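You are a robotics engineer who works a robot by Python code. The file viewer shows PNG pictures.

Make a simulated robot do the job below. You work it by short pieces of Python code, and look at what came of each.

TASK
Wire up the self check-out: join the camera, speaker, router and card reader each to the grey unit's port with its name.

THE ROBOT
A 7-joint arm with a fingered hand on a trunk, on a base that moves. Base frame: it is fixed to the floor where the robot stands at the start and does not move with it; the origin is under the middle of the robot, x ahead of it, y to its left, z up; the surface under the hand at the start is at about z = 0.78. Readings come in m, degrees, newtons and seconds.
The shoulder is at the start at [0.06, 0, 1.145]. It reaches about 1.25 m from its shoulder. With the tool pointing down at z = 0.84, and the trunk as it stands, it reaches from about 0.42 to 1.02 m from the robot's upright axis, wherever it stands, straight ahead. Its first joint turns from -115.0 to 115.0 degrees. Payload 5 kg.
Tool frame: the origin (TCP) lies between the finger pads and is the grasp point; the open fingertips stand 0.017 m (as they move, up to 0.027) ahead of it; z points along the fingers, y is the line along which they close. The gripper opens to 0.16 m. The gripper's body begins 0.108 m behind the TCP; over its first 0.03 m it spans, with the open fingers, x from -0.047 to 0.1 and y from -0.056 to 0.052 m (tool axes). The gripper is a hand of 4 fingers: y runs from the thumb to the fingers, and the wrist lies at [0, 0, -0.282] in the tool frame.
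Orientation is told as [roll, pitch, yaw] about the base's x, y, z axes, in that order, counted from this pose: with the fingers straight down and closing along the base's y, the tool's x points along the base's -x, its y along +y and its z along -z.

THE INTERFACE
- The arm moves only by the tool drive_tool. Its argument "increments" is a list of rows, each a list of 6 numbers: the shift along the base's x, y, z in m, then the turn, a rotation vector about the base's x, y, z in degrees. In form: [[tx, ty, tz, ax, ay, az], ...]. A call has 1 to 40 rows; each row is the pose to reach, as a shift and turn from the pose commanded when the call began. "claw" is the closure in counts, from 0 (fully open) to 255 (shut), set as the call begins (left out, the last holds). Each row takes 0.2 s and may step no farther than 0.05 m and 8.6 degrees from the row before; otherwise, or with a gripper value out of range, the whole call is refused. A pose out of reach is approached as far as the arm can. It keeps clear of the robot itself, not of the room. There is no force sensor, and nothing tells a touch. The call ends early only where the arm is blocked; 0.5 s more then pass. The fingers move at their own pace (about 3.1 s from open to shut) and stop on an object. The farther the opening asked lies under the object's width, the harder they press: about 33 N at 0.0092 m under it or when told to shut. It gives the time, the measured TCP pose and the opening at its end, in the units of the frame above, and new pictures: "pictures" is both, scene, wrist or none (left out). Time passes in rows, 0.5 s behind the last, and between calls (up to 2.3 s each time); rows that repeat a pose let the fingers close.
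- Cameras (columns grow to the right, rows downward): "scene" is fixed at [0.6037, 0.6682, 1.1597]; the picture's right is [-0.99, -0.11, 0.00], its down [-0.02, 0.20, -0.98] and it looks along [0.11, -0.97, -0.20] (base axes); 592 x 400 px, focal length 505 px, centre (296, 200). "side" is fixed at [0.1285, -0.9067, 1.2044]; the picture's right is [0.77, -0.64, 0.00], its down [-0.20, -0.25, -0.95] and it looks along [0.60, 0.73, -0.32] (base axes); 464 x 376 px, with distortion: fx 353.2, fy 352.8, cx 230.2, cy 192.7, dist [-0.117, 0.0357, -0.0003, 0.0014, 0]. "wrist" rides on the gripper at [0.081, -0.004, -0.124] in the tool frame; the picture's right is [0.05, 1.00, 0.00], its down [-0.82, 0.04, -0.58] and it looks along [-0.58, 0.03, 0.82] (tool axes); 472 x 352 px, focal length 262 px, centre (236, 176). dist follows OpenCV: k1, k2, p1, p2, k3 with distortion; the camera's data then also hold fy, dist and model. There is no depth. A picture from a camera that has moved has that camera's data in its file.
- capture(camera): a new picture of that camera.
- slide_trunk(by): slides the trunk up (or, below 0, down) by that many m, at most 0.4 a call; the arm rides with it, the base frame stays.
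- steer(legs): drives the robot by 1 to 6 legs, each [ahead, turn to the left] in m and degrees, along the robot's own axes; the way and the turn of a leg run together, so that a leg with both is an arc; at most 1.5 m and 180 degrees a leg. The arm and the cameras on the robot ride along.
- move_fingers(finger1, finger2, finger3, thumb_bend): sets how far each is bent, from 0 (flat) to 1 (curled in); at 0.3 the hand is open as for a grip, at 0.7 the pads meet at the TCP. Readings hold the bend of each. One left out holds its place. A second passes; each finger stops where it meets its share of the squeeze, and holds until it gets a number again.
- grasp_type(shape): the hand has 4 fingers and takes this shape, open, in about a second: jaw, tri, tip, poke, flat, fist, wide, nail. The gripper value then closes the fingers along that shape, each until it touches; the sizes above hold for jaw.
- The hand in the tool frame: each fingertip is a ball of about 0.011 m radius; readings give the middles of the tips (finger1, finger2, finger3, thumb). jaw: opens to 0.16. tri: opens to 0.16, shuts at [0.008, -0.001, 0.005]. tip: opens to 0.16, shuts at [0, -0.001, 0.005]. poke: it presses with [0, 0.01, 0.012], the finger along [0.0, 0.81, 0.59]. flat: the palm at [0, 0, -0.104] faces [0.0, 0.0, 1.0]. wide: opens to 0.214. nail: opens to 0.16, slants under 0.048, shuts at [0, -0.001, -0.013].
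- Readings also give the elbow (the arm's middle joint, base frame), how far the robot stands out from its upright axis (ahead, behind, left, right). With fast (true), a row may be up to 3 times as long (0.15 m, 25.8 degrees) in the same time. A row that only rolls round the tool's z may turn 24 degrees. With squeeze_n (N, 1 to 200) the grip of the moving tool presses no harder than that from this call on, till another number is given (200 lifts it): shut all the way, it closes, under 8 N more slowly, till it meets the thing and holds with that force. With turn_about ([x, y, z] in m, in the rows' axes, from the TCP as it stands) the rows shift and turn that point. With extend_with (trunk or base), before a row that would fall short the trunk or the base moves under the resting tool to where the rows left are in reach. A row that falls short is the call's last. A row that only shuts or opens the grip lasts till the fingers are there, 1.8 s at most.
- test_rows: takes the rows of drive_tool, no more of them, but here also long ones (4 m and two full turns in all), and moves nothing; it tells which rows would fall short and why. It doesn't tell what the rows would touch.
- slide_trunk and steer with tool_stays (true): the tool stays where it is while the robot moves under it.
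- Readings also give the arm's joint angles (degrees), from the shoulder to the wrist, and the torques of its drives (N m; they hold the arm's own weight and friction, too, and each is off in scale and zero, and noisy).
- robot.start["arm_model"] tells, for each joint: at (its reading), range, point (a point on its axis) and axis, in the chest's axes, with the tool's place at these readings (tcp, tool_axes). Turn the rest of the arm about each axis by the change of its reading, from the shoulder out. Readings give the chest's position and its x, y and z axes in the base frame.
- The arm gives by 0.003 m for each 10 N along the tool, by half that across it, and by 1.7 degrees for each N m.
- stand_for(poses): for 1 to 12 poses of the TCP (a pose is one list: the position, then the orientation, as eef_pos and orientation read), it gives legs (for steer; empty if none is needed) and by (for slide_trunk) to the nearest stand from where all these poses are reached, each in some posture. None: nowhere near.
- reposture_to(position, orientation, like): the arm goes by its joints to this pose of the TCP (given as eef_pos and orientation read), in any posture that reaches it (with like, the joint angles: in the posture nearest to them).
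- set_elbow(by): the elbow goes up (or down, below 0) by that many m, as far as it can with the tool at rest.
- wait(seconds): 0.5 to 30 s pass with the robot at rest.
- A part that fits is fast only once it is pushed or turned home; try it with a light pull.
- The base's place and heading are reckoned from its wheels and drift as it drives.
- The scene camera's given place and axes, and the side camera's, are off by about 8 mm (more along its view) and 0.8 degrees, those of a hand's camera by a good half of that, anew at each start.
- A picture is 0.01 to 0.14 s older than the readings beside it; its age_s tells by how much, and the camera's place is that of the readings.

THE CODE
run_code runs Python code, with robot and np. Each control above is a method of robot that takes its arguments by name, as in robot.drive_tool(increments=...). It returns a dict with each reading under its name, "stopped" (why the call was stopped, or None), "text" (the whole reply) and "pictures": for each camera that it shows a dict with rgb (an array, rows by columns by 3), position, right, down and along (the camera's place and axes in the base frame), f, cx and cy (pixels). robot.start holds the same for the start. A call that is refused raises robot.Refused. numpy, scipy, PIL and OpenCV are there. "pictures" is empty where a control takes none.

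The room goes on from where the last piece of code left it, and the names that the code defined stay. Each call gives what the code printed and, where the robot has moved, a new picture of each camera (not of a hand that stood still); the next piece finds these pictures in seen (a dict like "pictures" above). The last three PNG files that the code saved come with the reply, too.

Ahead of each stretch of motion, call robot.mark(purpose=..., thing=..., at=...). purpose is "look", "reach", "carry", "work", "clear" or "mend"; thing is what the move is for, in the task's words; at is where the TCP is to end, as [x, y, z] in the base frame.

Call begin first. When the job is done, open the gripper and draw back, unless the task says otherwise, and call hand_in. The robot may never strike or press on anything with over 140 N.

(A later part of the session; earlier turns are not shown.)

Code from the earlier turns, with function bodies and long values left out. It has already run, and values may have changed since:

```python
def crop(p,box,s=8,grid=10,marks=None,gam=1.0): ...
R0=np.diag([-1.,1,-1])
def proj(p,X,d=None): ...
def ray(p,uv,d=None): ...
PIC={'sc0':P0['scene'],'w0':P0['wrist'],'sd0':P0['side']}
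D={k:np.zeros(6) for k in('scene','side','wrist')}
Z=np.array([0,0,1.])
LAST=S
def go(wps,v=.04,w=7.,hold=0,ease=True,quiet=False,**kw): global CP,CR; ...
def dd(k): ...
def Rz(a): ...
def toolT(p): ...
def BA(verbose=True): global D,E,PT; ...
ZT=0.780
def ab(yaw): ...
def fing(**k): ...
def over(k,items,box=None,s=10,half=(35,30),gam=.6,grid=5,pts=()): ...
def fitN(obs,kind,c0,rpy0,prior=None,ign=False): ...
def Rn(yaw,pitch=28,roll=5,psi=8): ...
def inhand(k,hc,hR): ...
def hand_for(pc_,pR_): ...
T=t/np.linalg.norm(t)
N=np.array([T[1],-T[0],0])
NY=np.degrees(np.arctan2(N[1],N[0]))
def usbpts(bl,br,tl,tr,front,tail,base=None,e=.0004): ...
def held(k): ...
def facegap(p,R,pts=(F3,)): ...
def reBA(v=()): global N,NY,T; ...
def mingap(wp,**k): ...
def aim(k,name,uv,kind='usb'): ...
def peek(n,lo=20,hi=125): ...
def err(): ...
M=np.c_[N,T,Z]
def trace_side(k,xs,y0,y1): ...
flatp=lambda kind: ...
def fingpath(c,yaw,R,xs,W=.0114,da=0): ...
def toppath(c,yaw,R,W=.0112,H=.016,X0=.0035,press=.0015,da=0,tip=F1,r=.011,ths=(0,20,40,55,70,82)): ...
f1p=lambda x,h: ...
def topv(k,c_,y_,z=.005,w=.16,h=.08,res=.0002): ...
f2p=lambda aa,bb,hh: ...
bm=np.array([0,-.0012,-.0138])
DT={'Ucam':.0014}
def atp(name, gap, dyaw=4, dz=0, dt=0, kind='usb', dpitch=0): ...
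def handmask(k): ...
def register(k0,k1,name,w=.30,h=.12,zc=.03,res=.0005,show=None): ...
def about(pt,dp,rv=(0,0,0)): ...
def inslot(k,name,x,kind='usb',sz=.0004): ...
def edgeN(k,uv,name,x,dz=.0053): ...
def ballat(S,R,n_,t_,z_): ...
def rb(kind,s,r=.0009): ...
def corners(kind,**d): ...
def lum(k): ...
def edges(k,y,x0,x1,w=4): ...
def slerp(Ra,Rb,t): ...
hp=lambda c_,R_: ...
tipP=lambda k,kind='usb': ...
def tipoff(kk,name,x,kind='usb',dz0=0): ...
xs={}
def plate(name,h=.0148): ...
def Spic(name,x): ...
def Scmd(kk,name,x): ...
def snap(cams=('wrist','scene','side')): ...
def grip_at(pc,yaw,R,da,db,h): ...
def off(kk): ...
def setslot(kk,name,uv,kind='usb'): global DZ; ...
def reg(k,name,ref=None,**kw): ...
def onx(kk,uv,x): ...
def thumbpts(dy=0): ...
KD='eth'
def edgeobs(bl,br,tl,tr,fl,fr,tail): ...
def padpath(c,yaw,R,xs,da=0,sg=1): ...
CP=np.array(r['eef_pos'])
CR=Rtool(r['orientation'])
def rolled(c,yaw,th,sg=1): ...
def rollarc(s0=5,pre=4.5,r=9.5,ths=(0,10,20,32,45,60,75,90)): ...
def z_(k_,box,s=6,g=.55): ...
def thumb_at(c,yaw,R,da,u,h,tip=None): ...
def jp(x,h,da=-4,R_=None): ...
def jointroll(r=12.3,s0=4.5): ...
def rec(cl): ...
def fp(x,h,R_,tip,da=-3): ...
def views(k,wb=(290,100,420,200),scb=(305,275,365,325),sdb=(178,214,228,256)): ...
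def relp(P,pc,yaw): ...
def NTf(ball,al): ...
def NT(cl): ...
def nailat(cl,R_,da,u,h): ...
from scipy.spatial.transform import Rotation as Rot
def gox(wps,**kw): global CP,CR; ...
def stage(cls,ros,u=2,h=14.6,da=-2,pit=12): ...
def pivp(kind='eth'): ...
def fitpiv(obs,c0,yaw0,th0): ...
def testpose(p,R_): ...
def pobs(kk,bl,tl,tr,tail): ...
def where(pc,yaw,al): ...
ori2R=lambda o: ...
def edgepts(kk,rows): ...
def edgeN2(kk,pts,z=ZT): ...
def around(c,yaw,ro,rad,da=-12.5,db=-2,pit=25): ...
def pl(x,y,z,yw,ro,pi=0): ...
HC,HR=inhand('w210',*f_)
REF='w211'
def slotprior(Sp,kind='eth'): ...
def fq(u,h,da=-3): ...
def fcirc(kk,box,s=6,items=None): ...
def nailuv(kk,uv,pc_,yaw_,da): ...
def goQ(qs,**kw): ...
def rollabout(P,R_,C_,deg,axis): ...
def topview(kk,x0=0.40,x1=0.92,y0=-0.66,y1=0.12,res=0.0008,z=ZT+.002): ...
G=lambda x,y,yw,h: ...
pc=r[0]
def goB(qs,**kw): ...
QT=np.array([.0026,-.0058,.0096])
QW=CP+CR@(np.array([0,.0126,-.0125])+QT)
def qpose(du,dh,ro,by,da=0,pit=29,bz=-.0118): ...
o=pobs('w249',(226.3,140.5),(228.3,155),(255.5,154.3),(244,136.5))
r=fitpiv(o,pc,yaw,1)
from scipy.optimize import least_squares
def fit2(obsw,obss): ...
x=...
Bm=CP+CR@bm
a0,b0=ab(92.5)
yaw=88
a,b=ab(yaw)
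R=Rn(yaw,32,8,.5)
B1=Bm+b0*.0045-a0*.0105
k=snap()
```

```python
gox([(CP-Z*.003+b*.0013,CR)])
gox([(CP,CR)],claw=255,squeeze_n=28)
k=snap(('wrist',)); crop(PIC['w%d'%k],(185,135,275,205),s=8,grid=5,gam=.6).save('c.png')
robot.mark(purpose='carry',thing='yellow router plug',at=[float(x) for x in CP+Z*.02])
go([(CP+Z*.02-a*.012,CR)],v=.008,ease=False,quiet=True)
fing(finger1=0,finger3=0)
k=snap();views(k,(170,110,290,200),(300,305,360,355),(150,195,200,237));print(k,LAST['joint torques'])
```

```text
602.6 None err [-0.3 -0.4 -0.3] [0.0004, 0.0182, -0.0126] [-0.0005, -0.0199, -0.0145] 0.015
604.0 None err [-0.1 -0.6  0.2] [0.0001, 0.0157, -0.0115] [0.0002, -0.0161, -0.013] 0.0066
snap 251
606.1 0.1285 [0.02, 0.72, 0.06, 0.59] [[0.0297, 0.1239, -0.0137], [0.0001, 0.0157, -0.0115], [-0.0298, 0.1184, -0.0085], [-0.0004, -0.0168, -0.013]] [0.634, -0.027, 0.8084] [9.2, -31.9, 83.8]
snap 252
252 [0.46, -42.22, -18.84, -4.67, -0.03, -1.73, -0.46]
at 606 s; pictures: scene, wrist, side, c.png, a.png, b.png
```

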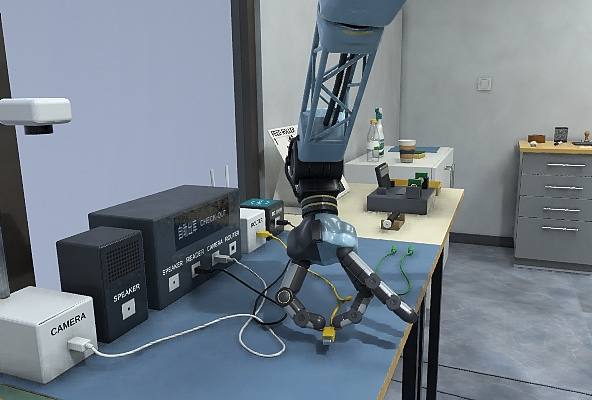

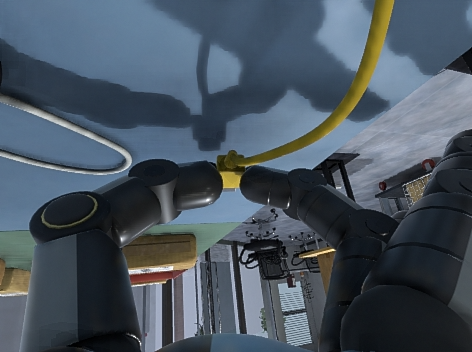

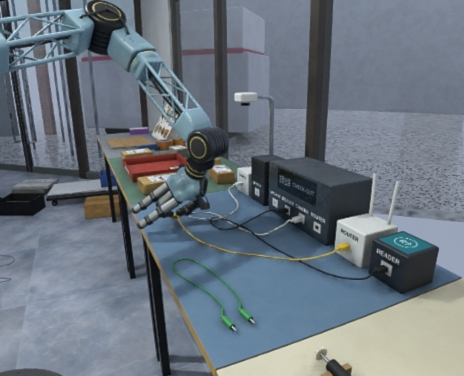

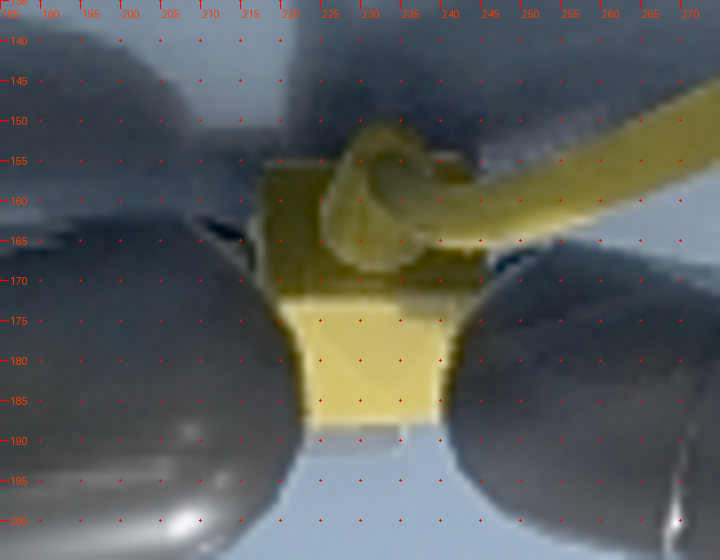

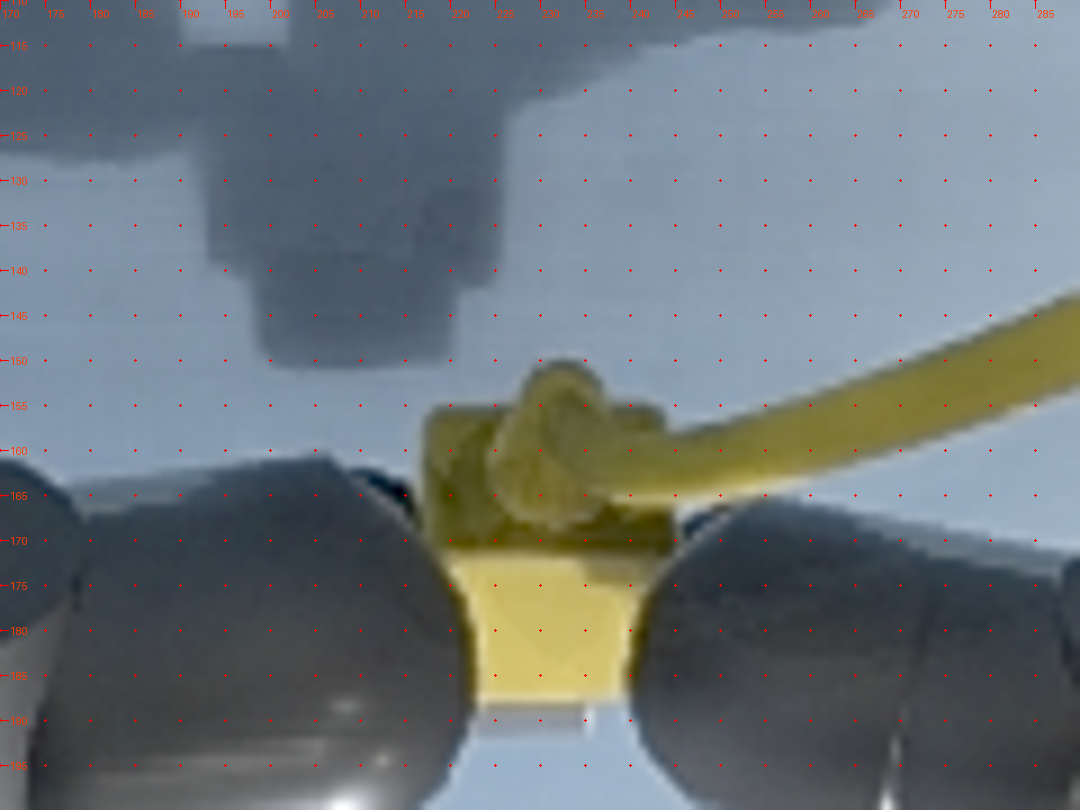

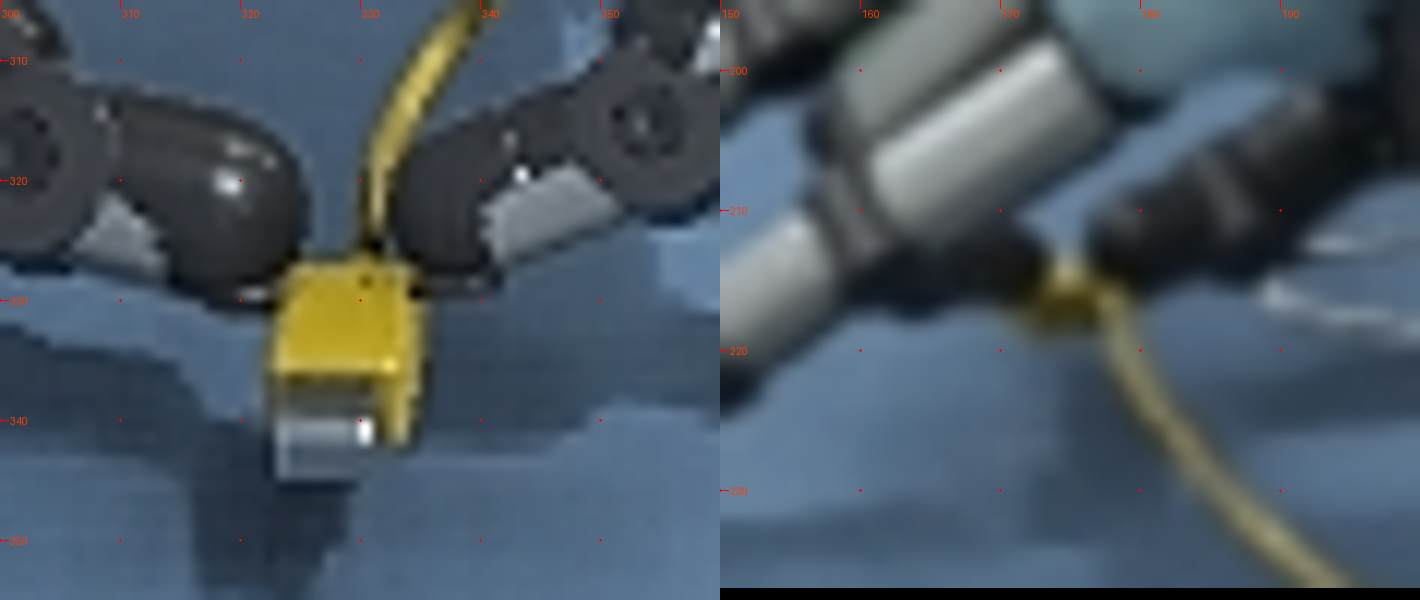

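```python
print(HC,Rot.from_matrix(HR).as_euler('zyx',degrees=True),DZ,DT,REF,KD)
```

```text
[-0.005  -0.0009  0.0042] [-178.2665  -23.1222 -176.4761] -0.45379395607381134 {'Ucam': 0.0014, 'Urdr': 0.00041933840139342463, 'Urtr': 0.0014, 'Uspk': 0.0014, 'a1': 0.0014, 'a2': 0.0014, 'cam': 0.0014, 'g1': 0.0014, 'g1t': 0.0014, 'g2': 0.0014, 'g2t': 0.0014, 'k1': 0.0014, 'k2': 0.0014, 'rdr': 0.0026, 'rtr': 0.0015681182237648967, 'sBL': 0.0014, 'sBR': 0.0014, 'sTL': 0.0014, 'sTR': 0.0014, 'spk': 0.0014, 'w1': 0.0014, 'w1f': 0.0014, 'w1r': 0.0014, 'w2': 0.0014, 'w2f': 0.0014, 'w2r': 0.0014, 'y1': 0.0014, 'y2': 0.0014} w211 eth
at 606 s; pictures: none, as the robot has not moved
```

```python
Rt,pt=toolT(PIC['w252']); Bm=pt+Rt@bm; c0=Bm+a*.0145+b*.002-Z*.0135
o=usbpts((217.3,155.3),(244,155.3),(217.7,171),(245,171),188,(232.5,154.3)); o[('p',.027,0,.004)]=(229,191.7)
hc,hR=fitN({'w252':o},'eth',c0,[88,0,0],prior=lambda c_,R_:[((c_-c0)@(Rt@np.array([-.58,.03,.82])))/.0015])
HC,HR=inhand('w252',hc,hR); print(HC,Rot.from_matrix(HR).as_euler('zyx',degrees=True), relp(Bm,hc,88)-np.array([0,0,(hc[2]-ZT)*1000]))
over('w252',[('eth',hc,hR)],box=(195,135,265,205),s=12).save('a.png')
p,R_=atp('Urtr',.045,dyaw=2.5,kind='eth'); print(p,Rot.from_matrix(R_@R0.T).as_euler('xyz',degrees=True)); testpose(p,R_)
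topview('sd252').save('b.png')
```

```text
[ 0.6305 -0.0211  0.8041 87.5091 -0.7703  4.1817] sd [0.2 1.1 0.5 0.5 0.5 1. ] [ 0.4 -0.7  0.5 -0.9 -0.   0.2  0.5 -0.2 -1.8 -1.   1.5 -0.4  1.8  0.3]
[-0.0036 -0.0002  0.0069] [-178.655   -31.3807 -175.7217] [-14.1     -3.3     15.2545]
[ 0.8005 -0.3704  0.8232] [  4.2783 -31.3807 -14.925 ]
every row is in reach
fingertips at the last pose, as now bent (base frame): [[0.795, -0.243, 0.827], [0.797, -0.355, 0.833], [0.845, -0.263, 0.854], [0.789, -0.387, 0.833]]
at 606 s; pictures: scene, wrist, side, a.png, b.png
```

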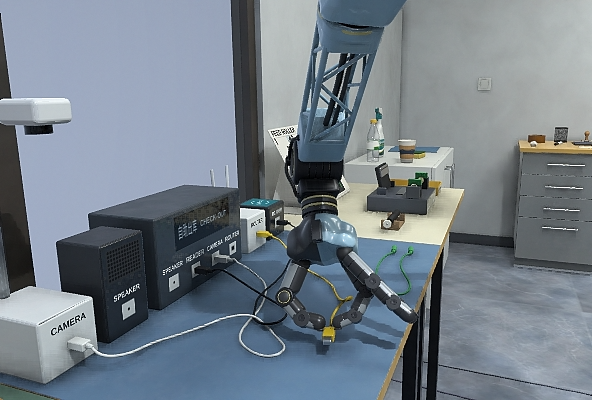

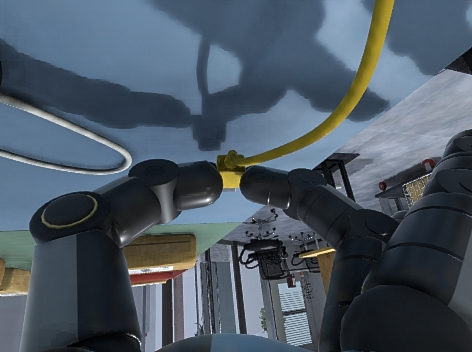

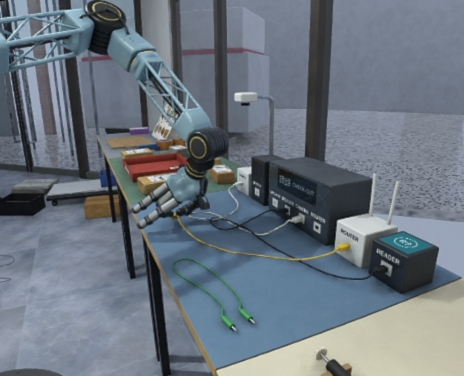

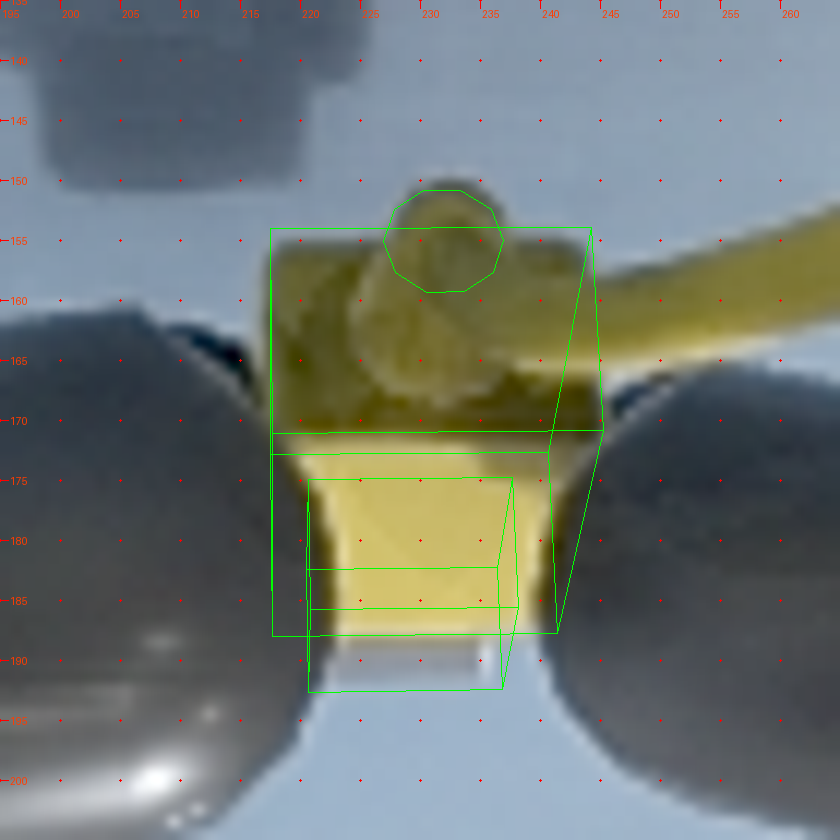

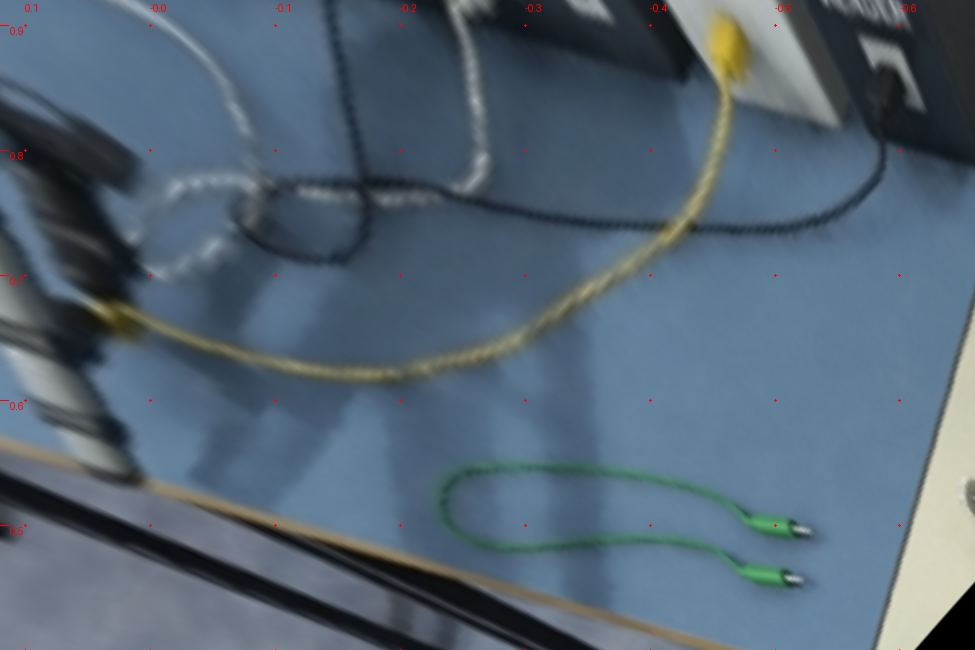

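```python
pf,Rf=atp('Urtr',.045,dyaw=2.5,kind='eth')
robot.mark(purpose='carry',thing="yellow router plug to the grey unit's ROUTER port",at=[float(x) for x in atp('Urtr',.008,dyaw=2.5,kind='eth')[0]])
HP=lambda x,y,h,yw: hand_for(np.array([x,y,ZT+h*1e-3]),Rz(yw))
go([HP(.665,-.07,62,65),HP(.725,-.17,78,30),HP(.755,-.30,70,0),atp('Urtr',.07,dyaw=2.5,kind='eth',dz=.008 if False else 0),(pf,Rf)],v=[.03,.035,.035,.025,.015],w=7,quiet=True)
k=snap();err();crop(PIC['w%d'%k],(170,120,290,240),s=8,grid=5,gam=.6).save('a.png');topview('sd%d'%k).save('b.png');print(k,LAST['joint angles'])
```

```text
snap 253
short by N,T,Z [1.3 2.4 0.9]
253 [-2.8, 74.3, -48.9, 94.8, -63.9, -47.6, -5.4]
at 610 s; pictures: scene, wrist, side, a.png, b.png
```

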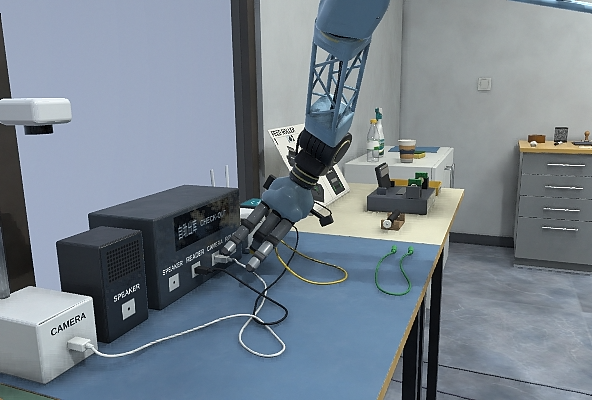

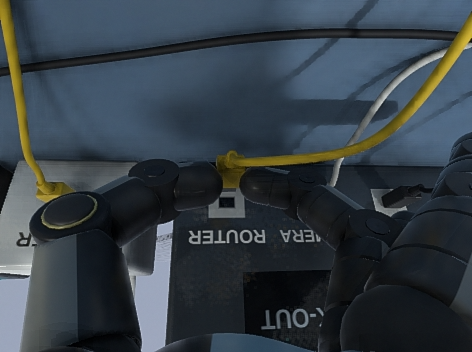

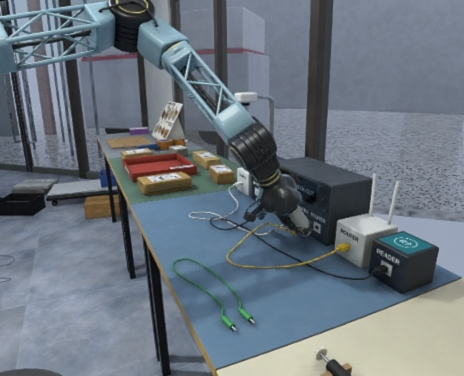

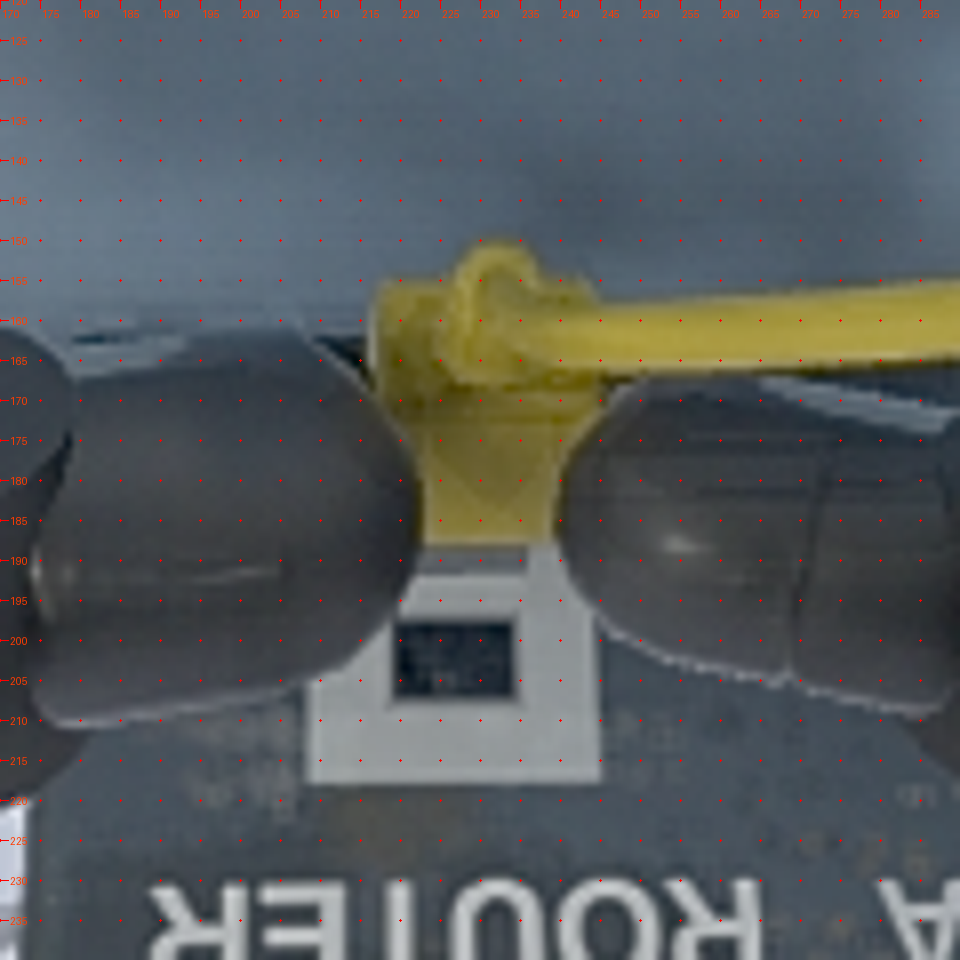

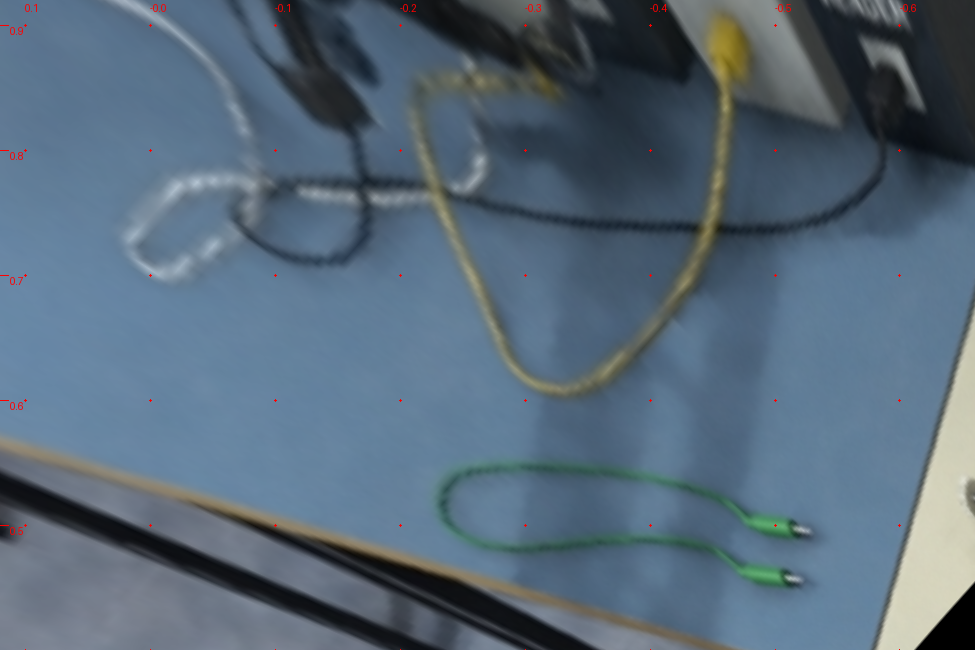

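```python
REF='w253'; e=setslot('w253','Urtr',(226.7,202.5),'eth'); print(e,DT['Urtr'],DZ)
x=reg(253,'Urtr'); print(x); tipoff('w253','Urtr',x,'eth')
for uv in [(219,197.3),(234.3,197.3),(234.7,207.7),(218.7,207.7),(208.3,217.7),(245,217.7)]:
    c_,v=ray(PIC['w253'],uv,D['wrist']);X=c_+v*((PT['Urtr']-c_)@N)/(v@N); print(((X-PT['Urtr'])@M*1000).round(1))
print(Rot.from_matrix(M.T@held('w253')[1]).as_euler('zyx',degrees=True))
```

```text
tip - slot N,T,Z mm [-32.4  -0.9  -1. ] slot - model [ 2.5 -1.2]
[-32.4252  -0.9456  -0.9572] 0.0024513039393872812 -1.236453333335441
face shift T,Z,N mm, roll,yaw [0. 0. 0. 0. 0.] corr 1.0 27010
[ 0.     -1.2365  0.      0.      0.    ]
tip - slot N,T,Z [-32.4  -0.9  -1. ]
[ 0.  -4.  -5.8]
[ 0.   9.  -5.9]
[0.  9.1 3.3]
[ 0.  -4.3  3.3]
[ -0.  -12.8  11.8]
[-0.  17.4 11.9]
[ 2.4831 -0.0653 -0.3115]
at 610 s; pictures: none, as the robot has not moved
```

```python
tp=tipP('w253','eth')
go([about(tp,(27.3,1.1,1.0))],v=.012,quiet=True)
k=snap(); kk='w%d'%k; x=reg(k,'Urtr'); tipoff(kk,'Urtr',x,'eth'); err()
S_=Spic('Urtr',x); over(kk,[('eth',*held(kk))],box=(190,140,270,220),s=12,pts=[S_+T*t+Z*z for t in(-.0065,.0065) for z in (-.0046,.0046)]).save('a.png'); print(facegap(CP,CR))
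```

```text
snap 254
face shift T,Z,N mm, roll,yaw [-0.59  1.6   0.12 -0.04  0.44] corr 0.91 18885
tip - slot N,T,Z [-5.1 -0.4  0.4]
short by N,T,Z [0.3 2.8 0.6]
[0.027]
at 612 s; pictures: scene, wrist, side, a.png
```

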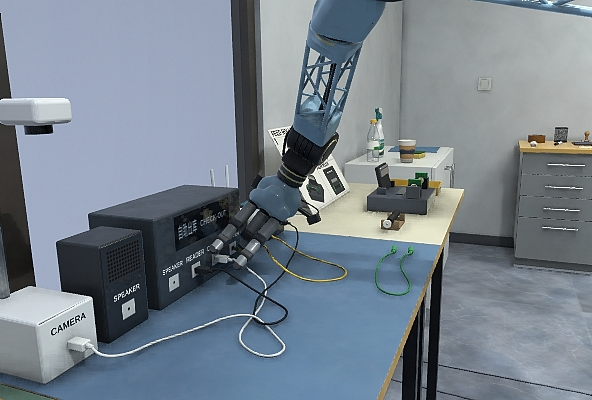

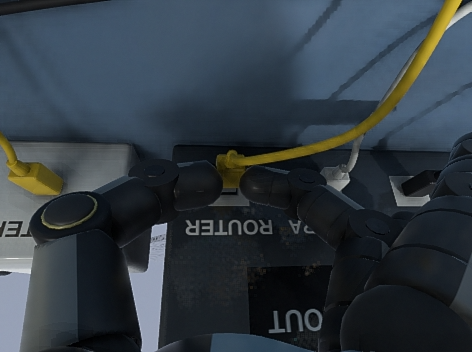

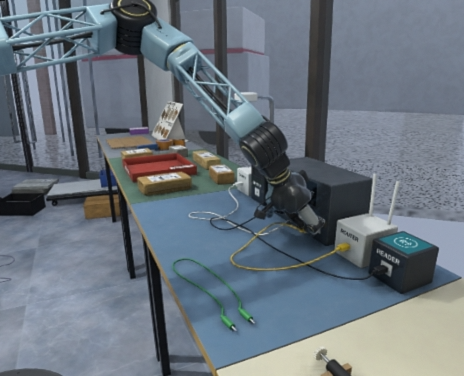

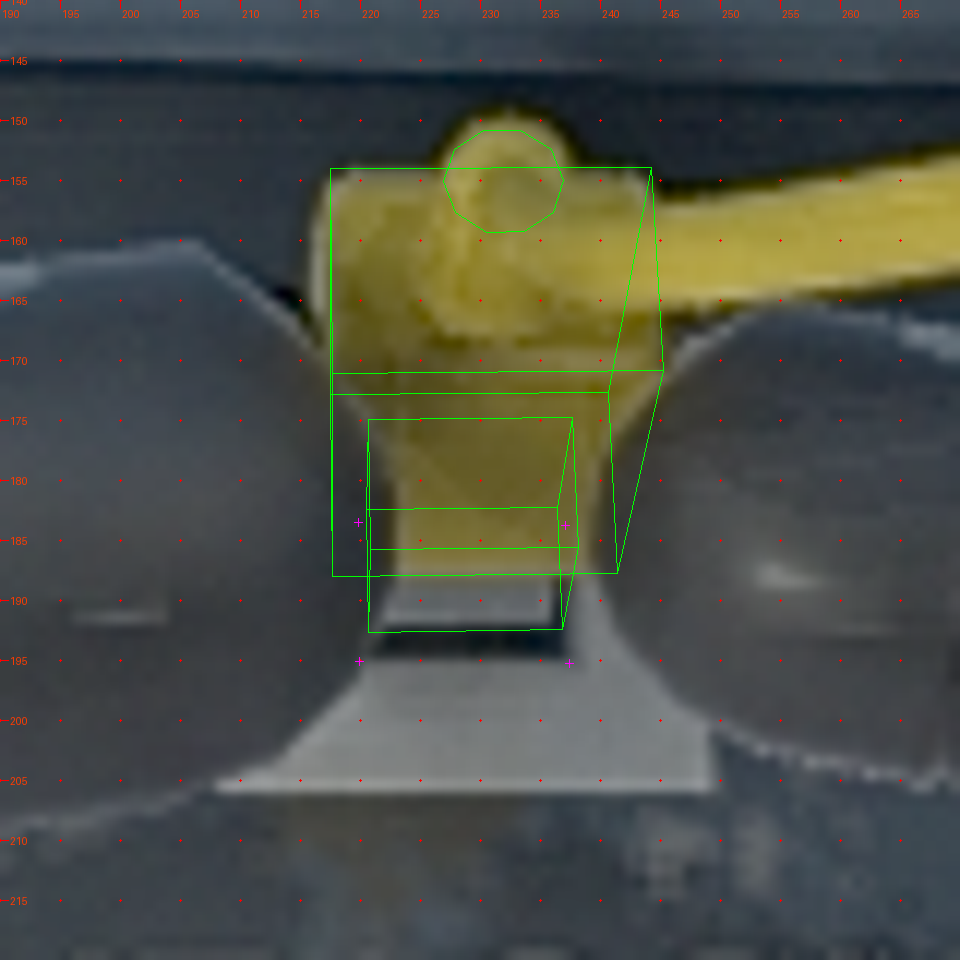

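```python
robot.mark(purpose='work',thing="yellow plug into the grey unit's ROUTER port",at=[float(x) for x in CP+N*.014])
tp=tipP(kk,'eth')
go([about(tp,(4,.5,-.3)),about(tp,(8.5,.5,-.3))],v=.004,ease=False,quiet=True)
k=snap(); kk='w%d'%k; x=reg(k,'Urtr'); tipoff(kk,'Urtr',x,'eth'); err(); print(LAST['joint torques'])
S_=Spic('Urtr',x); over(kk,[('eth',*held(kk))],box=(190,140,270,220),s=12,pts=[S_+T*t+Z*z for t in(-.0065,.0065) for z in (-.0046,.0046)]).save('a.png'); print(facegap(CP,CR))
```

```text
snap 255
face shift T,Z,N mm, roll,yaw [-0.92  1.56  0.78  0.03  0.42] corr 0.89 17202
tip - slot N,T,Z [2.4 0.7 0.3]
short by N,T,Z [ 1.7  1.1 -0.1]
[1.7, -49.28, -21.95, -8.62, 1.25, -0.43, -0.44]
[0.018]
at 613 s; pictures: scene, wrist, side, a.png
```

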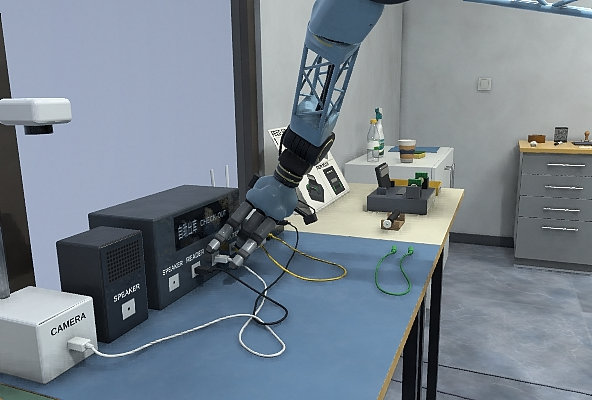

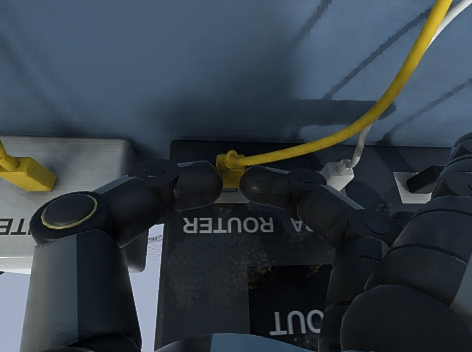

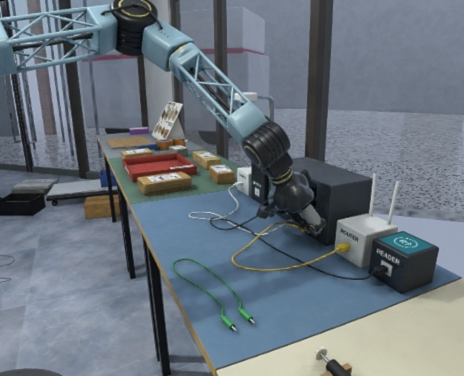

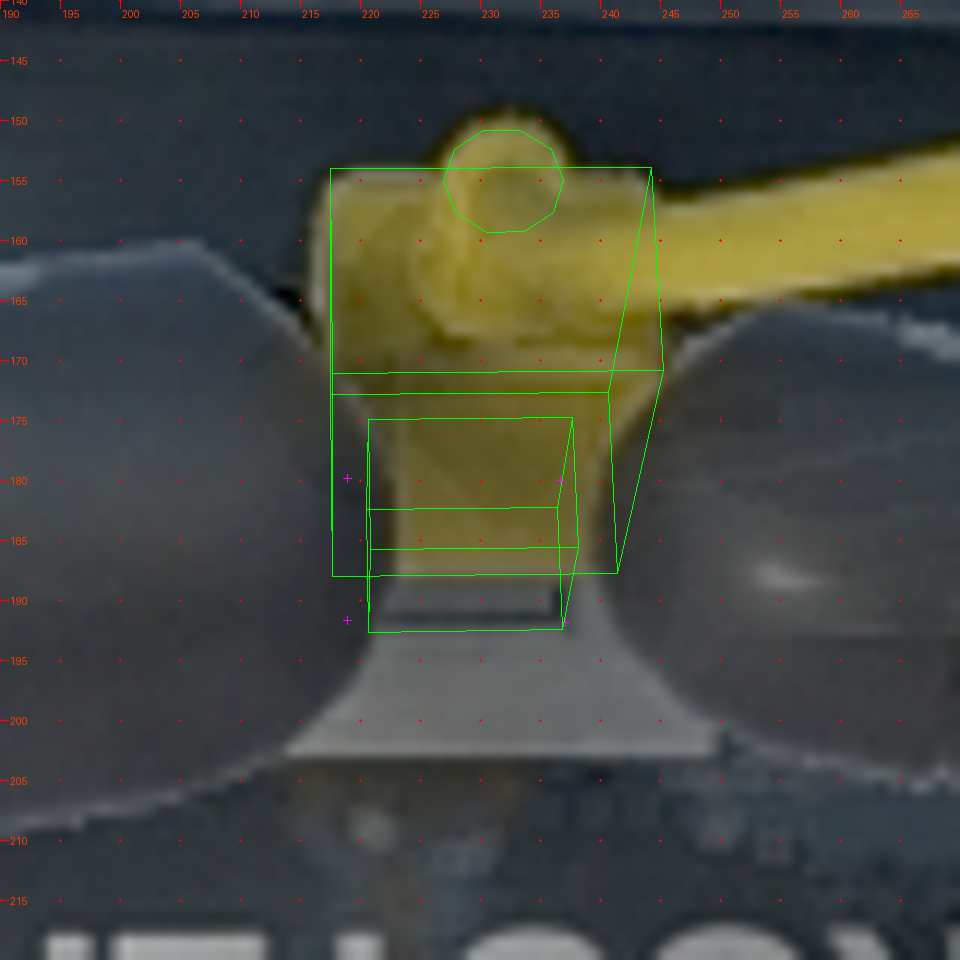

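```python
tp=tipP(kk,'eth')
go([about(tp,(6.5,-.2,0))],v=.007,ease=False,quiet=True)
k=snap(); kk='w%d'%k; x=reg(k,'Urtr'); tipoff(kk,'Urtr',x,'eth'); err(); print(LAST['joint torques'])
S_=Spic('Urtr',x); over(kk,[('eth',*held(kk))],box=(190,140,270,220),s=12,pts=[S_+T*t+Z*z for t in(-.0065,.0065) for z in (-.0046,.0046)]).save('a.png'); print(facegap(CP,CR))
```

```text
snap 256
face shift T,Z,N mm, roll,yaw [-0.63  1.99  0.39  0.09  0.05] corr 0.88 16271
tip - slot N,T,Z [6.7 0.6 0.1]
short by N,T,Z [3.5 0.8 0.1]
[1.44, -49.7, -21.53, -10.29, 1.75, -0.07, -0.31]
[0.012]
at 613 s; pictures: scene, wrist, side, a.png
```

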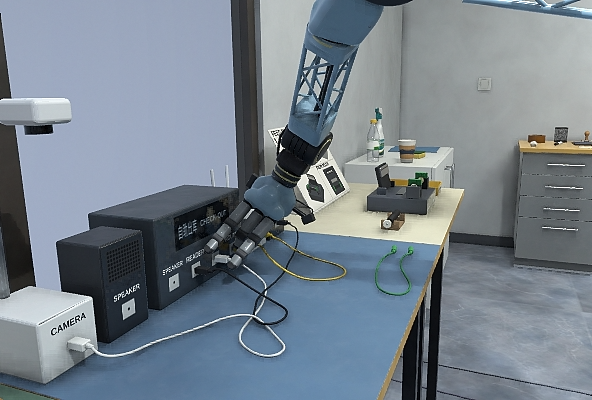

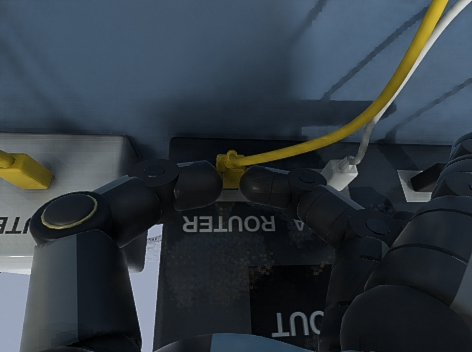

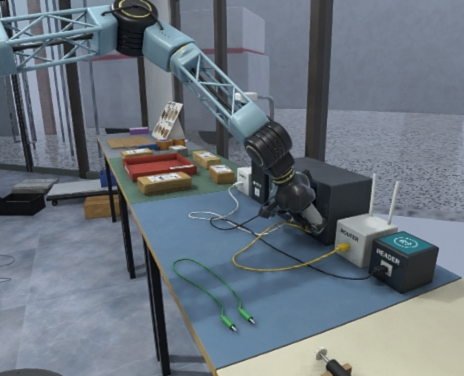

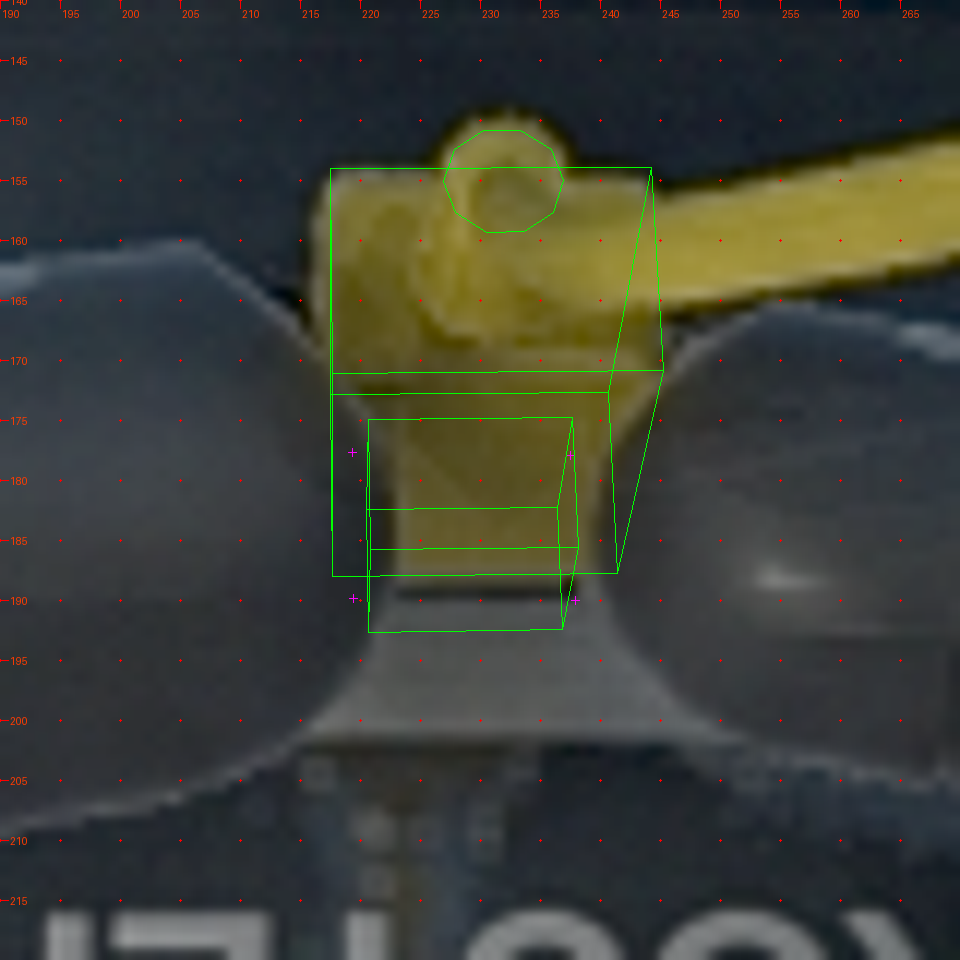

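```python
tp=tipP(kk,'eth')
go([about(tp,(3.8,0,0))],v=.007,ease=False,quiet=True)
k=snap(); kk='w%d'%k; x=reg(k,'Urtr'); tipoff(kk,'Urtr',x,'eth'); err(); print(LAST['joint torques'])
S_=Spic('Urtr',x); over(kk,[('eth',*held(kk))],box=(190,140,270,220),s=12,pts=[S_+T*t+Z*z for t in(-.0065,.0065) for z in (-.0046,.0046)]).save('a.png'); print(facegap(CP,CR),facegap(np.array(LAST['eef_pos']),ori2R(LAST['orientation']),(np.array(LAST['fingertips'][2]),)))
crop(PIC['sc%d'%k],(190,205,300,295),s=10).save('b.png')
S=np.mean([Scmd(q,'Urtr',xs[q]) for q in ('w253','w254','w255','w256')],0); print(S,[((Scmd(q,'Urtr',xs[q])-S)@M*1e3).round(1) for q in ('w253','w254','w255','w256',kk)])
print('ball',((np.array(LAST['eef_pos'])+CR@bm-S)@M*1e3).round(1))
```

```text
snap 257
face shift T,Z,N mm, roll,yaw [-1.22  0.98  0.82  0.08  0.4 ] corr 0.87 16389
tip - slot N,T,Z [ 8.2  0.4 -0.1]
short by N,T,Z [ 6.4  1.4 -0. ]
[1.79, -51.25, -22.66, -14.38, 2.8, 0.49, -0.36]
[0.008] [0.012]
[ 0.8636 -0.3877  0.8194] [array([-0.6, -0.8, -0.2]), array([ 0.3, -0.5, -0.3]), array([-0. ,  0.6,  0.2]), array([0.3, 0.7, 0.2]), array([-0.3,  0.4,  0.4])]
ball [-32.9  -3.3  16.1]
at 614 s; pictures: scene, wrist, side, a.png, b.png
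```

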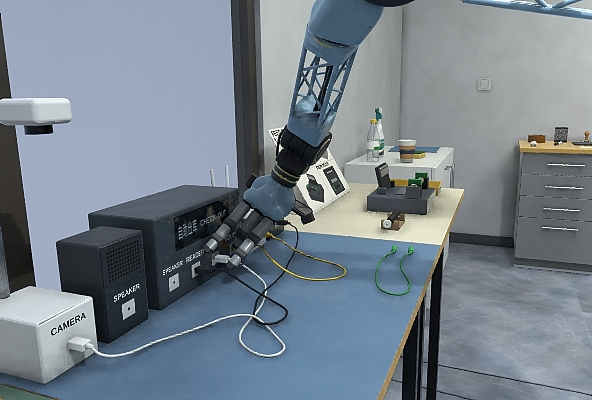

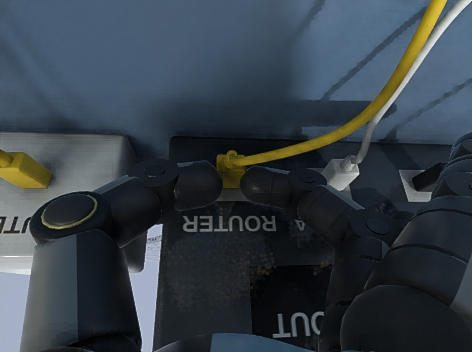

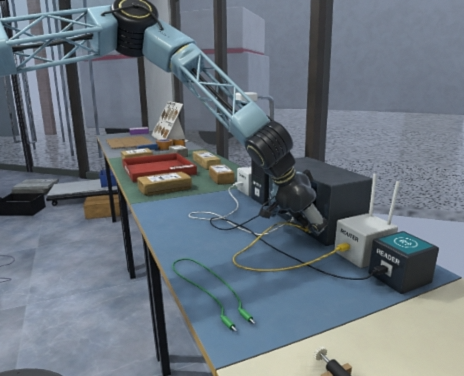

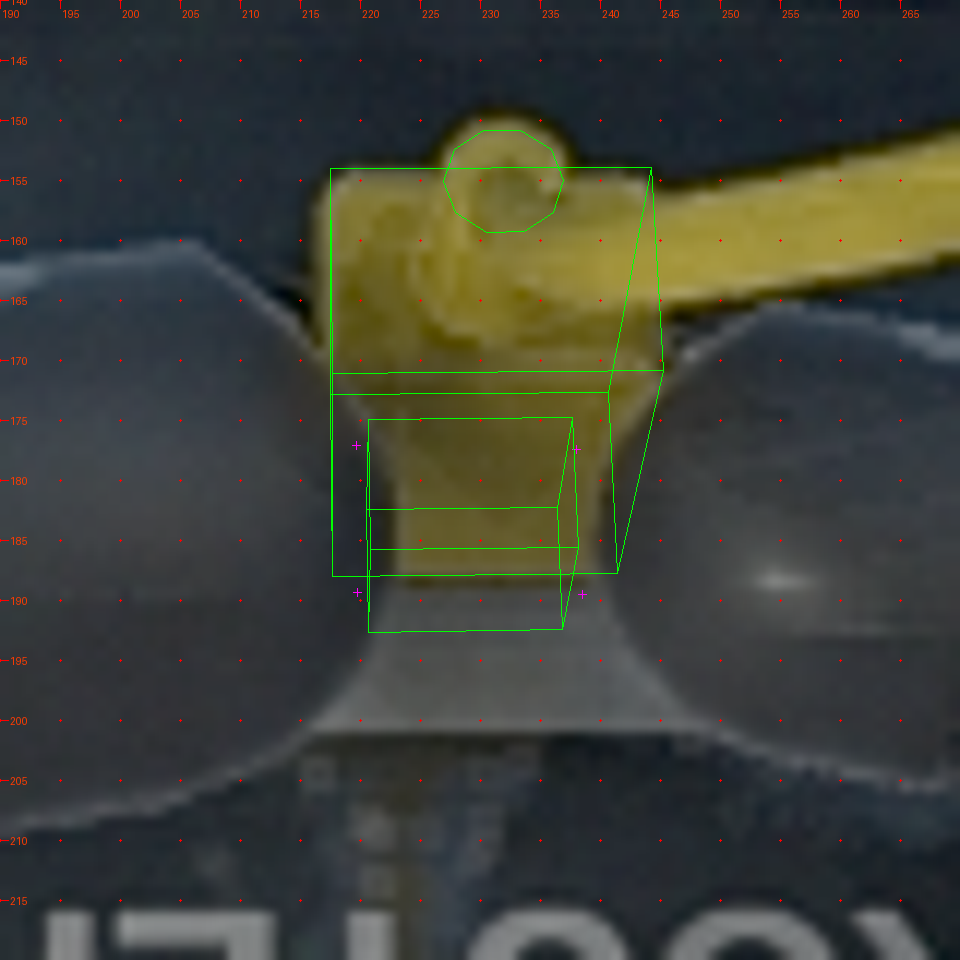

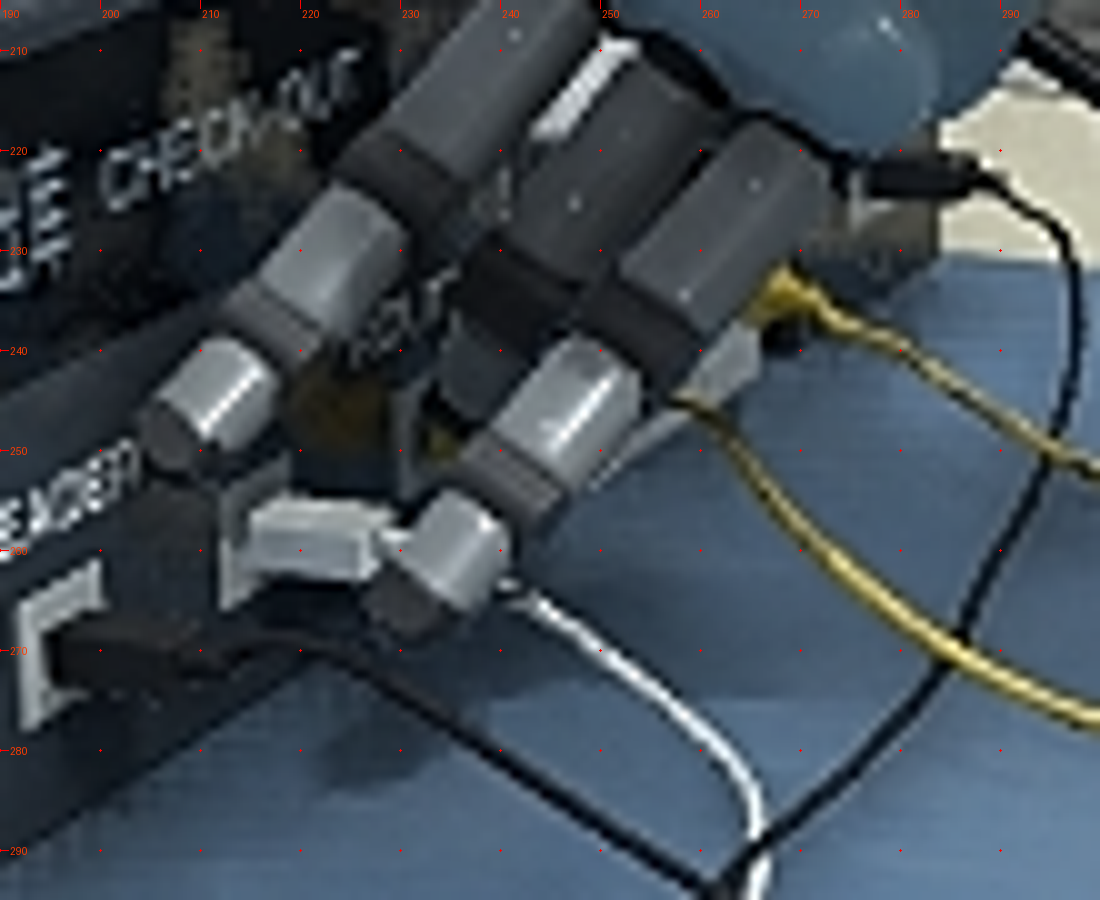

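```python
R=Rn(NY+2,33,3,0); Rg=CR.copy()
gox([(CP-N*.0055,CR)])
go([(CP+Z*.001,CR),ballat(S,Rg,-43,-2,18),ballat(S,R,-53,-2,13)],v=[.001,.007,.007],ease=False,claw=222,quiet=True)
k=snap(); kk='w%d'%k; x=reg(k,'Urtr'); err()
S_=Spic('Urtr',x); over(kk,[('eth',S_-N*.0135,M)],box=(180,130,290,220),s=9).save('a.png')
crop(PIC['sc%d'%k],(190,205,300,295),s=10).save('b.png')
```

```text
614.3 None err [-1.4 -0.8  0. ] [-0.0003, 0.0144, -0.0115] [-0.0004, -0.0168, -0.013] 0.1303
snap 258
face shift T,Z,N mm, roll,yaw [-1.38  0.86  0.4   0.06  0.64] corr 0.89 21521
short by N,T,Z [-1.1  2.3 -0.3]
at 617 s; pictures: scene, wrist, side, a.png, b.png
```

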